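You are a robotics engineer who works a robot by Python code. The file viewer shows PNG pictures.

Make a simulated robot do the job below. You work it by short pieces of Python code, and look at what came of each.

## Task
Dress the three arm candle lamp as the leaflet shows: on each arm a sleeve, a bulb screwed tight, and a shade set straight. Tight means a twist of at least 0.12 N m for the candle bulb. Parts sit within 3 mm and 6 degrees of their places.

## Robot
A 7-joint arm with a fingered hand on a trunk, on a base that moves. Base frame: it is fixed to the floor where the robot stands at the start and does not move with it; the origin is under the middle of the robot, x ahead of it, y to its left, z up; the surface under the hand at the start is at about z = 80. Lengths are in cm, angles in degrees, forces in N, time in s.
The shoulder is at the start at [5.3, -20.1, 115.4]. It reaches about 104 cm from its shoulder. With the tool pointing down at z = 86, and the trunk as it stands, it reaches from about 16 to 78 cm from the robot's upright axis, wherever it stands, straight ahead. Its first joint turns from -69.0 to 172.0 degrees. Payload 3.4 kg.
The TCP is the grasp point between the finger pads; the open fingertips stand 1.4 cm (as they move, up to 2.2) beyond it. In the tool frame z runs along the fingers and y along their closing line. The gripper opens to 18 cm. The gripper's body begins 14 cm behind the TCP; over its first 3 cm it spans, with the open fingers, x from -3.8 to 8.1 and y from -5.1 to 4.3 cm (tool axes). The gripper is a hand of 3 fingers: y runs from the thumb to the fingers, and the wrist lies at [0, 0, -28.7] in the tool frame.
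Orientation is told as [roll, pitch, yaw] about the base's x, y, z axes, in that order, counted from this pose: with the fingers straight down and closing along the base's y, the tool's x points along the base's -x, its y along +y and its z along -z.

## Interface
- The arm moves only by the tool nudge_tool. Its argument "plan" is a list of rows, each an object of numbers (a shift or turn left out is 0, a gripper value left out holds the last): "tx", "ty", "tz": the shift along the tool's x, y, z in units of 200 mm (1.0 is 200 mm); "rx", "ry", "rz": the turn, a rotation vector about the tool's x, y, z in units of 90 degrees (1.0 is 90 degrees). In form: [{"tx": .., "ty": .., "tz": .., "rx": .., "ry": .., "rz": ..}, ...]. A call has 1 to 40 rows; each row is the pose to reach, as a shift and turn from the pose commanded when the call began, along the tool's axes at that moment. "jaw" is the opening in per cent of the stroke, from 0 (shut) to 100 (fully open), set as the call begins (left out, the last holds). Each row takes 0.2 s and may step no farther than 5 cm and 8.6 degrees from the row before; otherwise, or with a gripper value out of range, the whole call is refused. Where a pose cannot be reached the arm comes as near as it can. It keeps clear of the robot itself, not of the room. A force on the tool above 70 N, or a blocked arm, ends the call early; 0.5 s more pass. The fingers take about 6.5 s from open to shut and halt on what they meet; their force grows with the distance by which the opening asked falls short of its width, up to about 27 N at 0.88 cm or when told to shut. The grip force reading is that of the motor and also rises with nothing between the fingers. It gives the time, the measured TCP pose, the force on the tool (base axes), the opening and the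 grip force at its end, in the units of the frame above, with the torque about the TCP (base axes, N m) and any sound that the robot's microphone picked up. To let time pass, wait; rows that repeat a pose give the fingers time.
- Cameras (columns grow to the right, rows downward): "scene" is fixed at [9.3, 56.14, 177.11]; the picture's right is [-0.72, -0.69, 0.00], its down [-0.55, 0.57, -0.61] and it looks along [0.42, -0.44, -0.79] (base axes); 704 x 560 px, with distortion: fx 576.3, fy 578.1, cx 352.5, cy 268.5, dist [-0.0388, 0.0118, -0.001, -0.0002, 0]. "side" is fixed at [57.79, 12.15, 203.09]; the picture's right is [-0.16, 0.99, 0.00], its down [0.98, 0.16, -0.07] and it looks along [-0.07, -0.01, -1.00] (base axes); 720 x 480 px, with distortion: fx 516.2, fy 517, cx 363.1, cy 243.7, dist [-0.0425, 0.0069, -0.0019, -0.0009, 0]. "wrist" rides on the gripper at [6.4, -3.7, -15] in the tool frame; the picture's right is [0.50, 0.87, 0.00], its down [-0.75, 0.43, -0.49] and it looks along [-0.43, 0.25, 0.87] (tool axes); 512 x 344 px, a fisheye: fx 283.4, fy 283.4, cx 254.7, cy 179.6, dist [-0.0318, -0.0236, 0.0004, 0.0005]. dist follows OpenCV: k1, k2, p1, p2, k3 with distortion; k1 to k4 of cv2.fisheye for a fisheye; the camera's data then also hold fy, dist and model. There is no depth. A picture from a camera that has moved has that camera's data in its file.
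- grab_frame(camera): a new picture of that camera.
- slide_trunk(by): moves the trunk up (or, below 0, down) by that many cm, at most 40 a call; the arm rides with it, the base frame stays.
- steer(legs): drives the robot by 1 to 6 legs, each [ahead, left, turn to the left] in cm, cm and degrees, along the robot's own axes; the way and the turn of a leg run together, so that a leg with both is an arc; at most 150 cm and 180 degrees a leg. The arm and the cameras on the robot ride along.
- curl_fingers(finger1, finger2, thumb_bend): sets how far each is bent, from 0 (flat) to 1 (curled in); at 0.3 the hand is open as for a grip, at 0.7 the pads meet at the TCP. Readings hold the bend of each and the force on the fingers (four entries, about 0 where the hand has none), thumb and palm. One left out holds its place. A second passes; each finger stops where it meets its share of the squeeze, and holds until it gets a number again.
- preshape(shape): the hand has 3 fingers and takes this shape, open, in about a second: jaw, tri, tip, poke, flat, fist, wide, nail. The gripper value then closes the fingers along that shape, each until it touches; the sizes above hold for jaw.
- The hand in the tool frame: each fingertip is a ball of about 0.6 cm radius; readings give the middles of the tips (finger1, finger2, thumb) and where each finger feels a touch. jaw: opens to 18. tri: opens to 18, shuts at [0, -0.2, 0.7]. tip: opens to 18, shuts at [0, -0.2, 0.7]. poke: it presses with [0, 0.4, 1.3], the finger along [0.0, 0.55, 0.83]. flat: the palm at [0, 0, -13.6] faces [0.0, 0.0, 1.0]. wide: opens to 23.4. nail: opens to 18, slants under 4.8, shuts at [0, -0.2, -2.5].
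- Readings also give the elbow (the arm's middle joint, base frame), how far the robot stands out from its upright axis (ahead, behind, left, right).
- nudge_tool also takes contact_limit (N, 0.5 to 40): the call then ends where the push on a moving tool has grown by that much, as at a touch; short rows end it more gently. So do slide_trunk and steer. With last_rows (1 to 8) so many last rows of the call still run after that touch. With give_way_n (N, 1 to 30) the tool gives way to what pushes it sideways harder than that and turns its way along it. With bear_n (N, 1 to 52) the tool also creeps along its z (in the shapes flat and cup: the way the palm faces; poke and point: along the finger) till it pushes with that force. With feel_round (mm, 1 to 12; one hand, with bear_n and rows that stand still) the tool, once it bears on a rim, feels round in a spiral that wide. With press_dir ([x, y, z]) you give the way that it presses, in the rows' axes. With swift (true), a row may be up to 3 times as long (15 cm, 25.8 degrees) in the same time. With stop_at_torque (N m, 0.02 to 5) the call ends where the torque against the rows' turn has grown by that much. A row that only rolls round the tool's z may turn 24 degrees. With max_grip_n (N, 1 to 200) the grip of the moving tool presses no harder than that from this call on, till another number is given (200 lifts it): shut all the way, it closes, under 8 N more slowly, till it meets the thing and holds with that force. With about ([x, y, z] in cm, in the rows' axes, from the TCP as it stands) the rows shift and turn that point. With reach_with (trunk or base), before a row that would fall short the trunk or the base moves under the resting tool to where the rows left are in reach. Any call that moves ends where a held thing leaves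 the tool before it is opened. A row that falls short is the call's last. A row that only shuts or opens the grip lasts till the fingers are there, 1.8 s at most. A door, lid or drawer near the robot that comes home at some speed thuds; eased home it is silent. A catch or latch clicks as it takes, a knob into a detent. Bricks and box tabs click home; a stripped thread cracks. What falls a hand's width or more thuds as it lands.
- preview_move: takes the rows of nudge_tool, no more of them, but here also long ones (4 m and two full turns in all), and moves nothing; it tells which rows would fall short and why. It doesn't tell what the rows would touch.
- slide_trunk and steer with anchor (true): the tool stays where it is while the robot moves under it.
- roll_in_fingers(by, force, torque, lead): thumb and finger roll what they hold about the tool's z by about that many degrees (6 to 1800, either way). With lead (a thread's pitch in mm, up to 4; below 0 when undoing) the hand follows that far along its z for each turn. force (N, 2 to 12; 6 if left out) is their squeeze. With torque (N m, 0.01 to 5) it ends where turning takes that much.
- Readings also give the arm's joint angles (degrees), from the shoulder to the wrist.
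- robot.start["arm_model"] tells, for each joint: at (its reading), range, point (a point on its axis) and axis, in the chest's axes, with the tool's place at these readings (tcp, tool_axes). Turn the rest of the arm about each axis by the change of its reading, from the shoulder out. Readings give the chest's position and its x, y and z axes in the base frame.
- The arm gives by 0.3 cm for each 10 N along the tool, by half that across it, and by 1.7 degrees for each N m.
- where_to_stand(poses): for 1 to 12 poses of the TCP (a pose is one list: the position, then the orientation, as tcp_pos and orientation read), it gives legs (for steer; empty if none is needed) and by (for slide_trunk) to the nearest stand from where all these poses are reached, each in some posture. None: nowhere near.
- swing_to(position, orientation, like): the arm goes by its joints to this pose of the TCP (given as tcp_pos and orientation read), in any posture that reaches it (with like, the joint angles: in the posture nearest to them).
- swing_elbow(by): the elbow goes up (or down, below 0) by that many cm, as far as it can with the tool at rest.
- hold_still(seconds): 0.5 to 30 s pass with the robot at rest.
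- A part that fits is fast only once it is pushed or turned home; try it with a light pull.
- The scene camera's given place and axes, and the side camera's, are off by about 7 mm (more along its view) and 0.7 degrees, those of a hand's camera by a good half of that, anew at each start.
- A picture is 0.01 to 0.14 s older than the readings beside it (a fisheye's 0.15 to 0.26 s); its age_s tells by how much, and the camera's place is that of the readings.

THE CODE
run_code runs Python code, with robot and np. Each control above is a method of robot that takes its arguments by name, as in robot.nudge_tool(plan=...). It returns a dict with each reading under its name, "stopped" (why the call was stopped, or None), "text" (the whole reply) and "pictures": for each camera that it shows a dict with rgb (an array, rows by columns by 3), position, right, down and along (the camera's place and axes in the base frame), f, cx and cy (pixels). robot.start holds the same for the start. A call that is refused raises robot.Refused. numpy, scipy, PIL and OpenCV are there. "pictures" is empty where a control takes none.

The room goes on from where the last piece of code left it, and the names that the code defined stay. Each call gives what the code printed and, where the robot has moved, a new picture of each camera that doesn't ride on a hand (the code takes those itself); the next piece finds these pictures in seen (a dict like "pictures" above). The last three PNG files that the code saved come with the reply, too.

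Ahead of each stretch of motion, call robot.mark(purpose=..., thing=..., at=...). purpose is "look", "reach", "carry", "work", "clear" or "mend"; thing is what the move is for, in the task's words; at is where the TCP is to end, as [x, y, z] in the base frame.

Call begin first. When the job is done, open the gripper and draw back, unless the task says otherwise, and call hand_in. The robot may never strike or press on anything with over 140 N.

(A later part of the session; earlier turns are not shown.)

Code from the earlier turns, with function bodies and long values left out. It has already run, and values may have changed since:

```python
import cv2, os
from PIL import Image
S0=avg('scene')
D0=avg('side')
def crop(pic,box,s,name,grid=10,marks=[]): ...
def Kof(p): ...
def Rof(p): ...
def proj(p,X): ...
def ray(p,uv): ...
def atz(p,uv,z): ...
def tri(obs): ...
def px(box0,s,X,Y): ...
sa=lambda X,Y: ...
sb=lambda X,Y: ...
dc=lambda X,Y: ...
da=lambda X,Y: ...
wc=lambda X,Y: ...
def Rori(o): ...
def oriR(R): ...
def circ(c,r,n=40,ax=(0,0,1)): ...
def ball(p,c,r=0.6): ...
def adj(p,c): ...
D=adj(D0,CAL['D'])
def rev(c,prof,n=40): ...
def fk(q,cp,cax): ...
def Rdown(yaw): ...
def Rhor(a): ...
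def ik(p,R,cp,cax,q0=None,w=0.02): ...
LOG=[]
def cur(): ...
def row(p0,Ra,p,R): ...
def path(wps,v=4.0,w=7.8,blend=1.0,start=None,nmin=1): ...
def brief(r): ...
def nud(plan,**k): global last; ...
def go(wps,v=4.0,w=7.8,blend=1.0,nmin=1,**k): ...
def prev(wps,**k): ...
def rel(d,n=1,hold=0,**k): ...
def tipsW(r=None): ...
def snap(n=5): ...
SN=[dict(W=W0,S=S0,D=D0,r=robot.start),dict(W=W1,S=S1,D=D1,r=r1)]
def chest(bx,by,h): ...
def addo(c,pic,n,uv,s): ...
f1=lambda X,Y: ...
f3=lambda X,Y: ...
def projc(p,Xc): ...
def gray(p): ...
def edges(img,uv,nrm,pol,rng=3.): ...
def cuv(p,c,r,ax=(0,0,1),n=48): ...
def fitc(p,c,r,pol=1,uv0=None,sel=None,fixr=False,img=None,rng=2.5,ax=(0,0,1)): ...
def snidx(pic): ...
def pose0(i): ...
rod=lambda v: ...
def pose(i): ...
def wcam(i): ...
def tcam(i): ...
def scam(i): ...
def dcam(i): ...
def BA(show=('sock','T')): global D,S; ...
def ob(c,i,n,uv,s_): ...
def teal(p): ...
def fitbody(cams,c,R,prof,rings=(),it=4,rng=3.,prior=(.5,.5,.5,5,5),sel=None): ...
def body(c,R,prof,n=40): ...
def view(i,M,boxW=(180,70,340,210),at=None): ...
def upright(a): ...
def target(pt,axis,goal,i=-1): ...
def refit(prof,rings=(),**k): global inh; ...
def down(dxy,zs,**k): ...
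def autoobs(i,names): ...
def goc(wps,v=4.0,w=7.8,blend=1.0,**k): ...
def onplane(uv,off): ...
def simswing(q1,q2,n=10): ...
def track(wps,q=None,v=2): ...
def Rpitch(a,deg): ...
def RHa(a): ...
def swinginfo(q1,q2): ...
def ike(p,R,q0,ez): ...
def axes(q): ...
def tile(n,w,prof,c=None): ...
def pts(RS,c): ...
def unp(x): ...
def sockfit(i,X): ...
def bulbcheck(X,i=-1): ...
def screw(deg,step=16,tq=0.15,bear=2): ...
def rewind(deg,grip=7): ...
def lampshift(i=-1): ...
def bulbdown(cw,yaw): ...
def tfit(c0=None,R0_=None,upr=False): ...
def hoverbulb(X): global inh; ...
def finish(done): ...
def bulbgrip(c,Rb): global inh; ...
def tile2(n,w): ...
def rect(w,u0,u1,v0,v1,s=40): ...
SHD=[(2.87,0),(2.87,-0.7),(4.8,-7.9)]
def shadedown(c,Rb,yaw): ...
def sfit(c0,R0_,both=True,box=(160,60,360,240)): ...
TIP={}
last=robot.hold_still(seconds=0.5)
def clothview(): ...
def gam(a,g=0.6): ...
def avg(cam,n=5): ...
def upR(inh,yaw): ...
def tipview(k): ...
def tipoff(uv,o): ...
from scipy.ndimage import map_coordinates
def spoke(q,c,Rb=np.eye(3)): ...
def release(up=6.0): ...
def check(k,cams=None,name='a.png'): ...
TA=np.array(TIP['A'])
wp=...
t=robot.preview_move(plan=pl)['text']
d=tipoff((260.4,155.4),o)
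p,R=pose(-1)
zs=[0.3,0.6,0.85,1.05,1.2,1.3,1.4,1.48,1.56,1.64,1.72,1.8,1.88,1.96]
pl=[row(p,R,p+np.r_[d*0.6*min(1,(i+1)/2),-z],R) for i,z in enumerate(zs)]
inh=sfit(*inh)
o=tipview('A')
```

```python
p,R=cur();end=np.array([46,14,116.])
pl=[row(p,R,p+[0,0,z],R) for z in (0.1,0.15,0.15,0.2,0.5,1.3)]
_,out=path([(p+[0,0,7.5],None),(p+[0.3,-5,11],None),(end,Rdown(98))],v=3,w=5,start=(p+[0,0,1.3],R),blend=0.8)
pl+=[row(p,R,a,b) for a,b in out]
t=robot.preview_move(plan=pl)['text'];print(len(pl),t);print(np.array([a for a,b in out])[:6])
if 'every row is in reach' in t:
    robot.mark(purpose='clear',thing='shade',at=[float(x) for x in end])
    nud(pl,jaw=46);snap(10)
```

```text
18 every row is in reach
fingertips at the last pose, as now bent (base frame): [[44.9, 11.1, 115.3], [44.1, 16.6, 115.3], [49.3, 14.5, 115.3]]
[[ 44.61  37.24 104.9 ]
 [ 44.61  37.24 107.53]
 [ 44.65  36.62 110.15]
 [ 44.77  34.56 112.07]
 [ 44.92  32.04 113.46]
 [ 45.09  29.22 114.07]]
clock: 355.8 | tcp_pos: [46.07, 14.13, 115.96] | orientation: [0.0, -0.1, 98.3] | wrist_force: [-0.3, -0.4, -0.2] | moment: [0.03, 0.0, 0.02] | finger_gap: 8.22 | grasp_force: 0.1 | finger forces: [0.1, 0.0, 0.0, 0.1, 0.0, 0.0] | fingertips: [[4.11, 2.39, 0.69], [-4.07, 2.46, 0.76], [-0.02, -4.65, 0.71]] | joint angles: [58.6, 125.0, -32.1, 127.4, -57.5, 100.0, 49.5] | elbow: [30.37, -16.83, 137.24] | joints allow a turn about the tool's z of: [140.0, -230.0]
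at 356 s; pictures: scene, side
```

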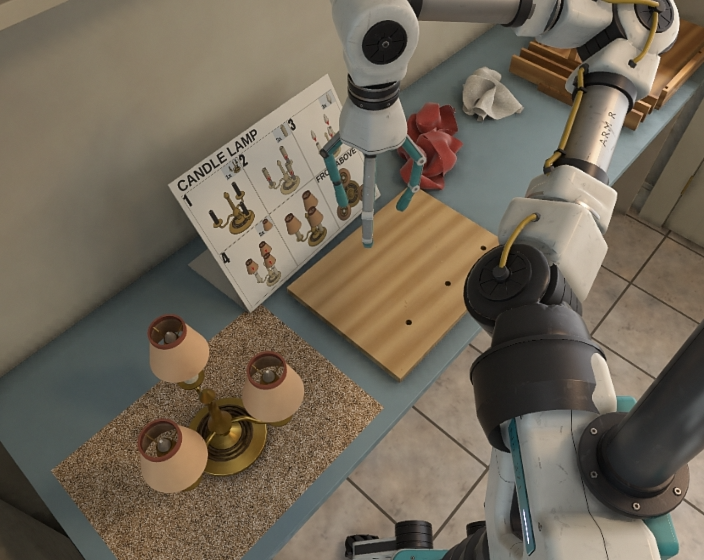

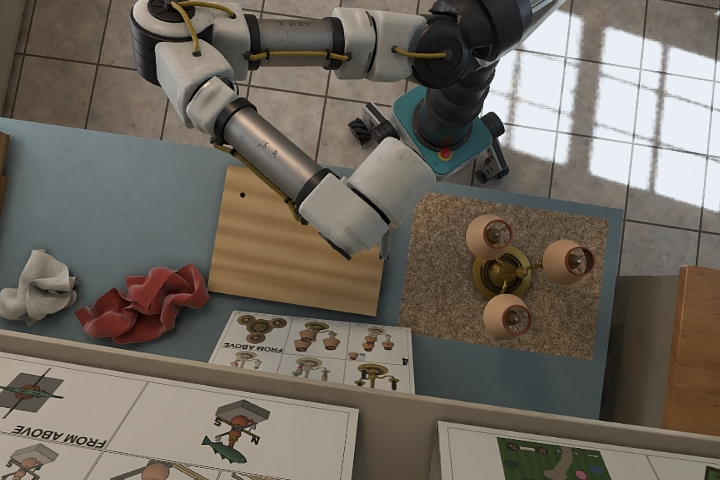

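```python
from scipy.optimize import minimize
from scipy.ndimage import gaussian_filter,label
cams=[scam(-1),dcam(-1)]
def redness(q):
    a=q['rgb'].astype(float)+5;return gaussian_filter(np.clip((a[...,0]-2*a[...,1]+a[...,2])/a.sum(2),0,0.2),0.7)
RD=[redness(q) for q in cams];rows=[]
for k in 'ABC':
    T=np.array(TIP[k])
    def cost(x):
        s=0
        for q,g in zip(cams,RD):
            uv=proj(q,circ(T+[x[0],x[1],0.87-0.35+x[2]],2.65,72));s-=map_coordinates(g,[uv[:,1],uv[:,0]],order=3,prefilter=False).mean()
        return s
    x=minimize(cost,np.zeros(3),method='Nelder-Mead',options=dict(initial_simplex=np.vstack([np.zeros(3),np.eye(3)*0.1]),xatol=1e-3,fatol=1e-7)).x
    c,Rb=fitbody(cams,T+[0,0,0.87],np.eye(3),SHD,rng=2,it=5,prior=(.5,.5,.5,.01,.01),sel=lambda ci,Lp,E:Lp[:,2]<-7.5)
    f=c-T-[0,0,0.87];print(k,'rim off',x.round(2),'foot off',f.round(2),'tilt deg',np.degrees((x-f)[:2]/7.55).round(1))
    ims=[]
    for q in cams:
        M=proj(q,body(T+[0,0,0.87],np.eye(3),SHD));u,v=M.mean(0).round().astype(int);ims.append(crop(q,(u-50,v-50,u+50,v+50),5,None,marks=[M]))
    rows.append(np.vstack(ims))
Image.fromarray(np.hstack(rows)).save('a.png')
for nm,q in (('start',D),('now',dcam(-1))):
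    a=q['rgb'].astype(float)+5;m=((a[...,0]-2*a[...,1]+a[...,2])/a.sum(2)>0.1);mm=np.zeros_like(m);mm[258:346,70:212]=m[258:346,70:212]
    if nm=='start':
        Y,X=np.mgrid[:480,:720];mm&=np.hypot(X-183,Y-313)>14
    v,u=np.nonzero(mm);P=atz(q,np.c_[u,v],83)[:,:2];w,V=np.linalg.eigh(np.cov(P.T));print(nm,len(u),P.mean(0),np.degrees(np.arctan2(V[1,1],V[0,1]))%180)
Image.fromarray(np.vstack([np.hstack([S0['rgb'],SN[-1]['S']['rgb']]),np.hstack([D0['rgb'][:,:704],SN[-1]['D']['rgb'][:,:704]])])).save('b.png')
Image.fromarray(cv2.resize(SN[-1]['W']['rgb'],None,fx=2.5,fy=2.5,interpolation=cv2.INTER_CUBIC)).save('c.png')
print([ (l.get('clock'),k,l[k]) for l in LOG for k in l if 'sound' in k.lower() or 'heard' in k.lower()])
```

```text
fit n [77, 72] med 0.15 bias 0.04
A rim off [ 0.06 -0.   -0.11] foot off [ 0.01 -0.    0.11] tilt deg [0.4 0. ]
fit n [73, 70] med 0.15 bias 0.05
B rim off [ 0.03  0.01 -0.11] foot off [ 0.   -0.01  0.06] tilt deg [0.2 0.1]
fit n [87, 60] med 0.15 bias 0.05
C rim off [ 0.07 -0.   -0.16] foot off [ 0.   -0.    0.11] tilt deg [ 0.5 -0. ]
start 4677 [ 73.52 -38.37] 119.42827235788572
now 6210 [ 71.82 -36.2 ] 121.09035355935738
[]
at 356 s; pictures: a.png, b.png, c.png
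```

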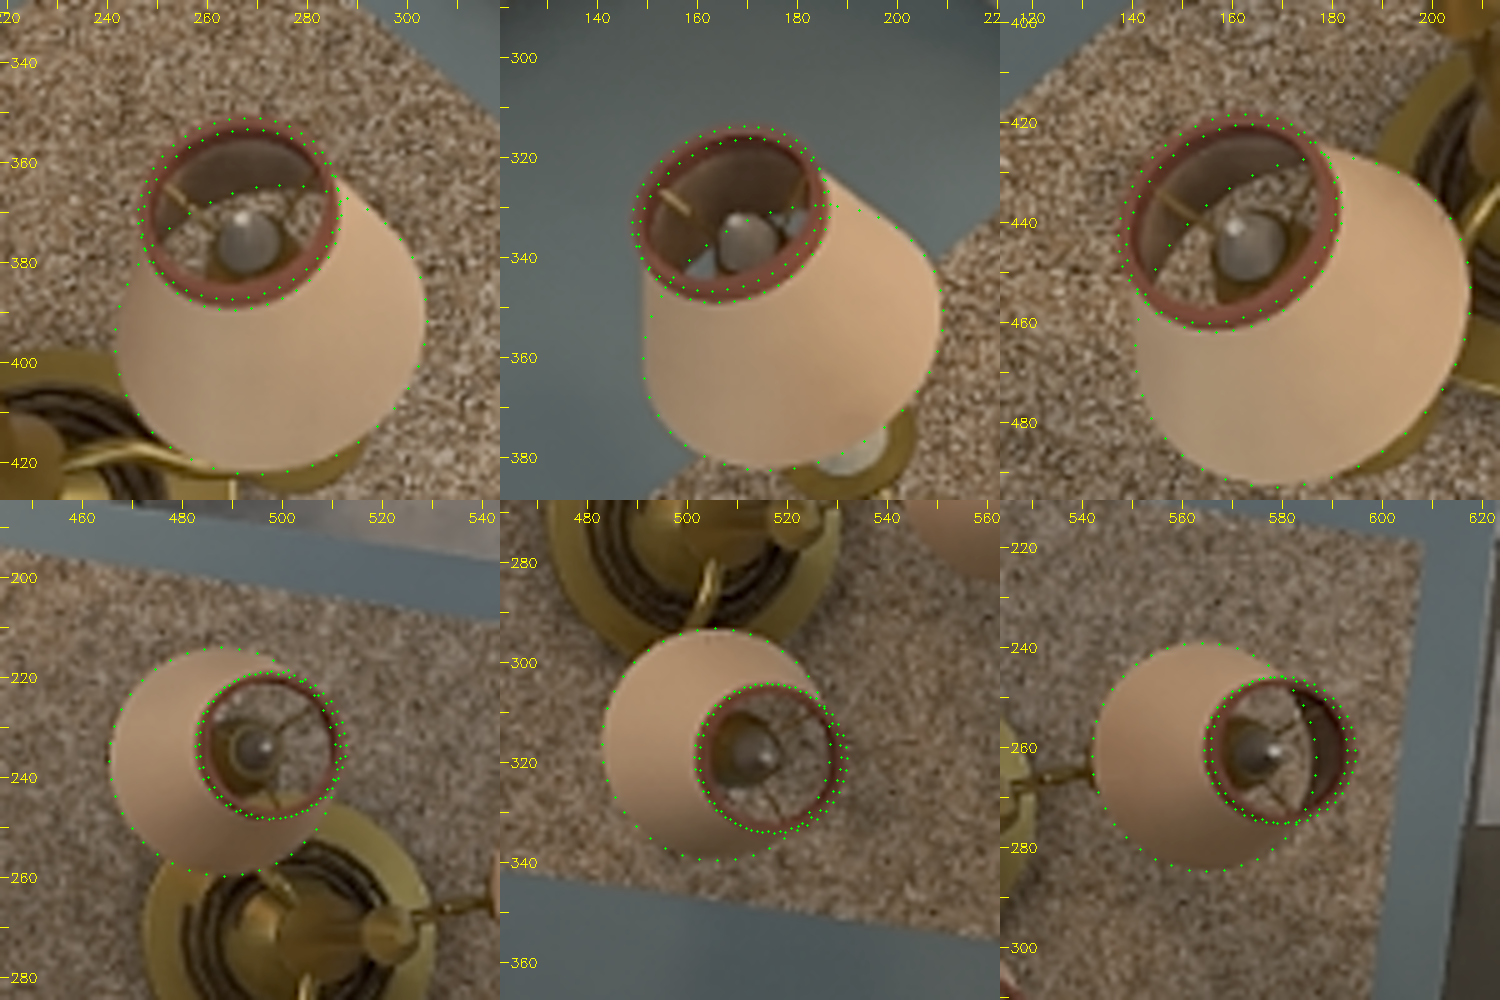

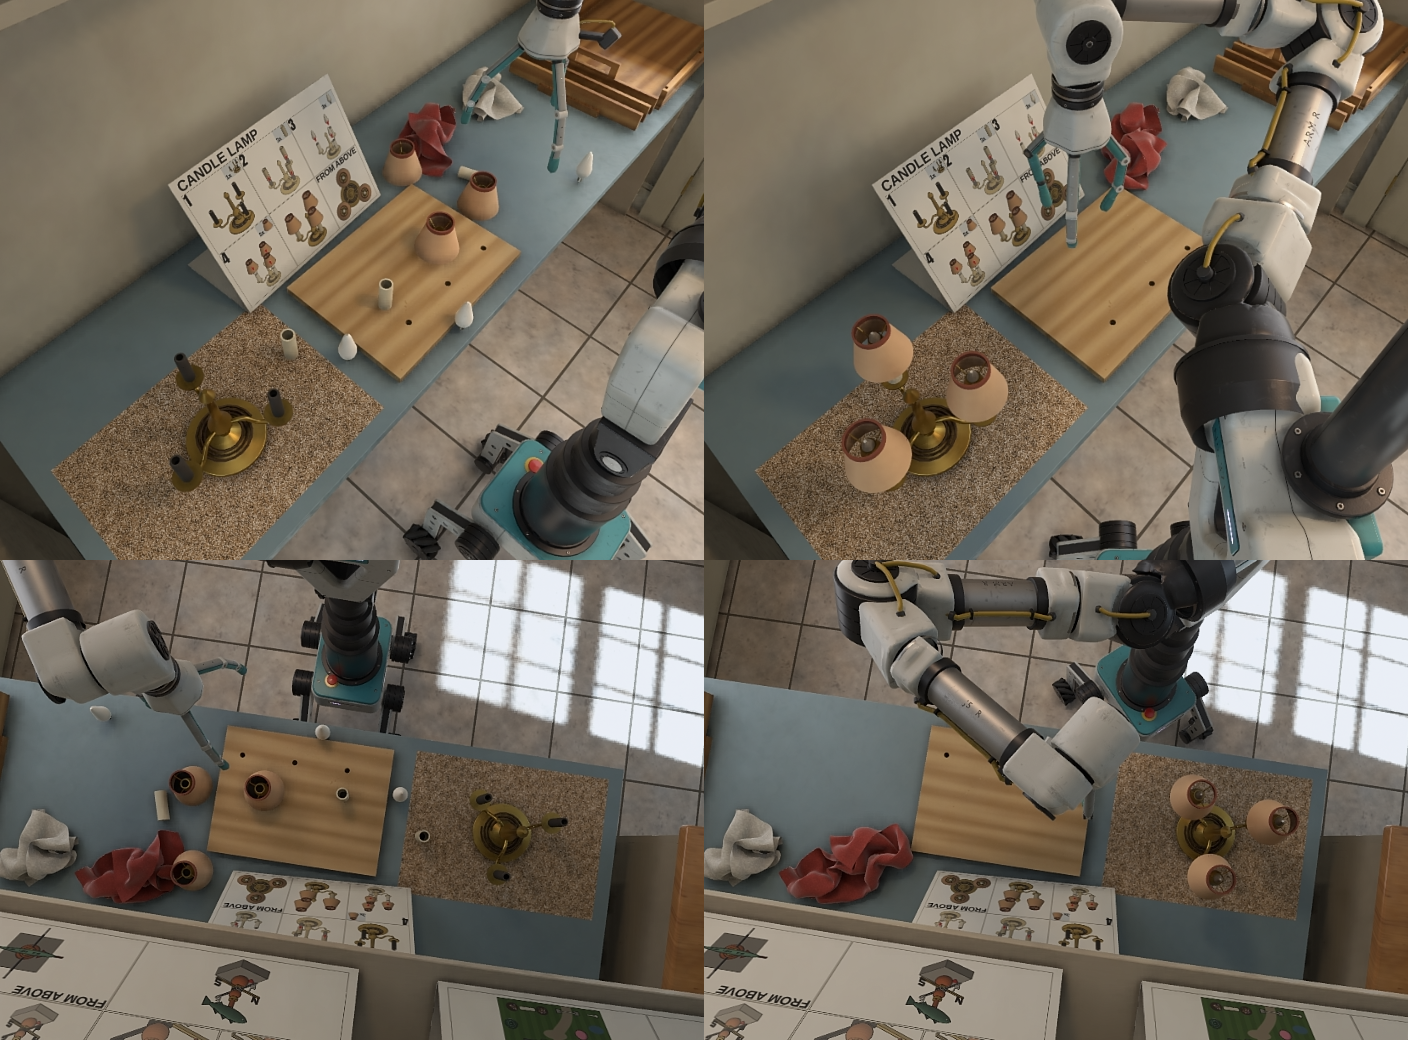

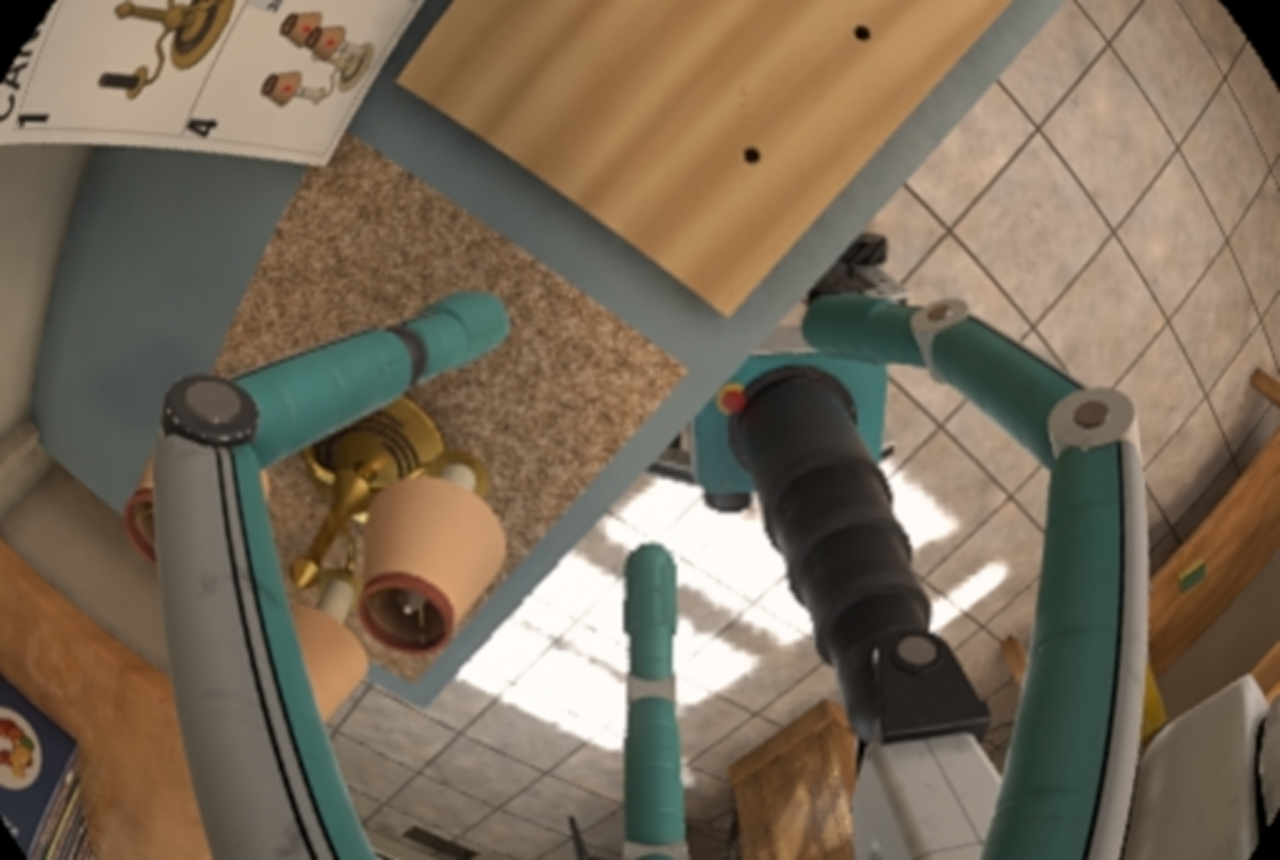

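Request:
hand_in()

```text
Handed in.
```

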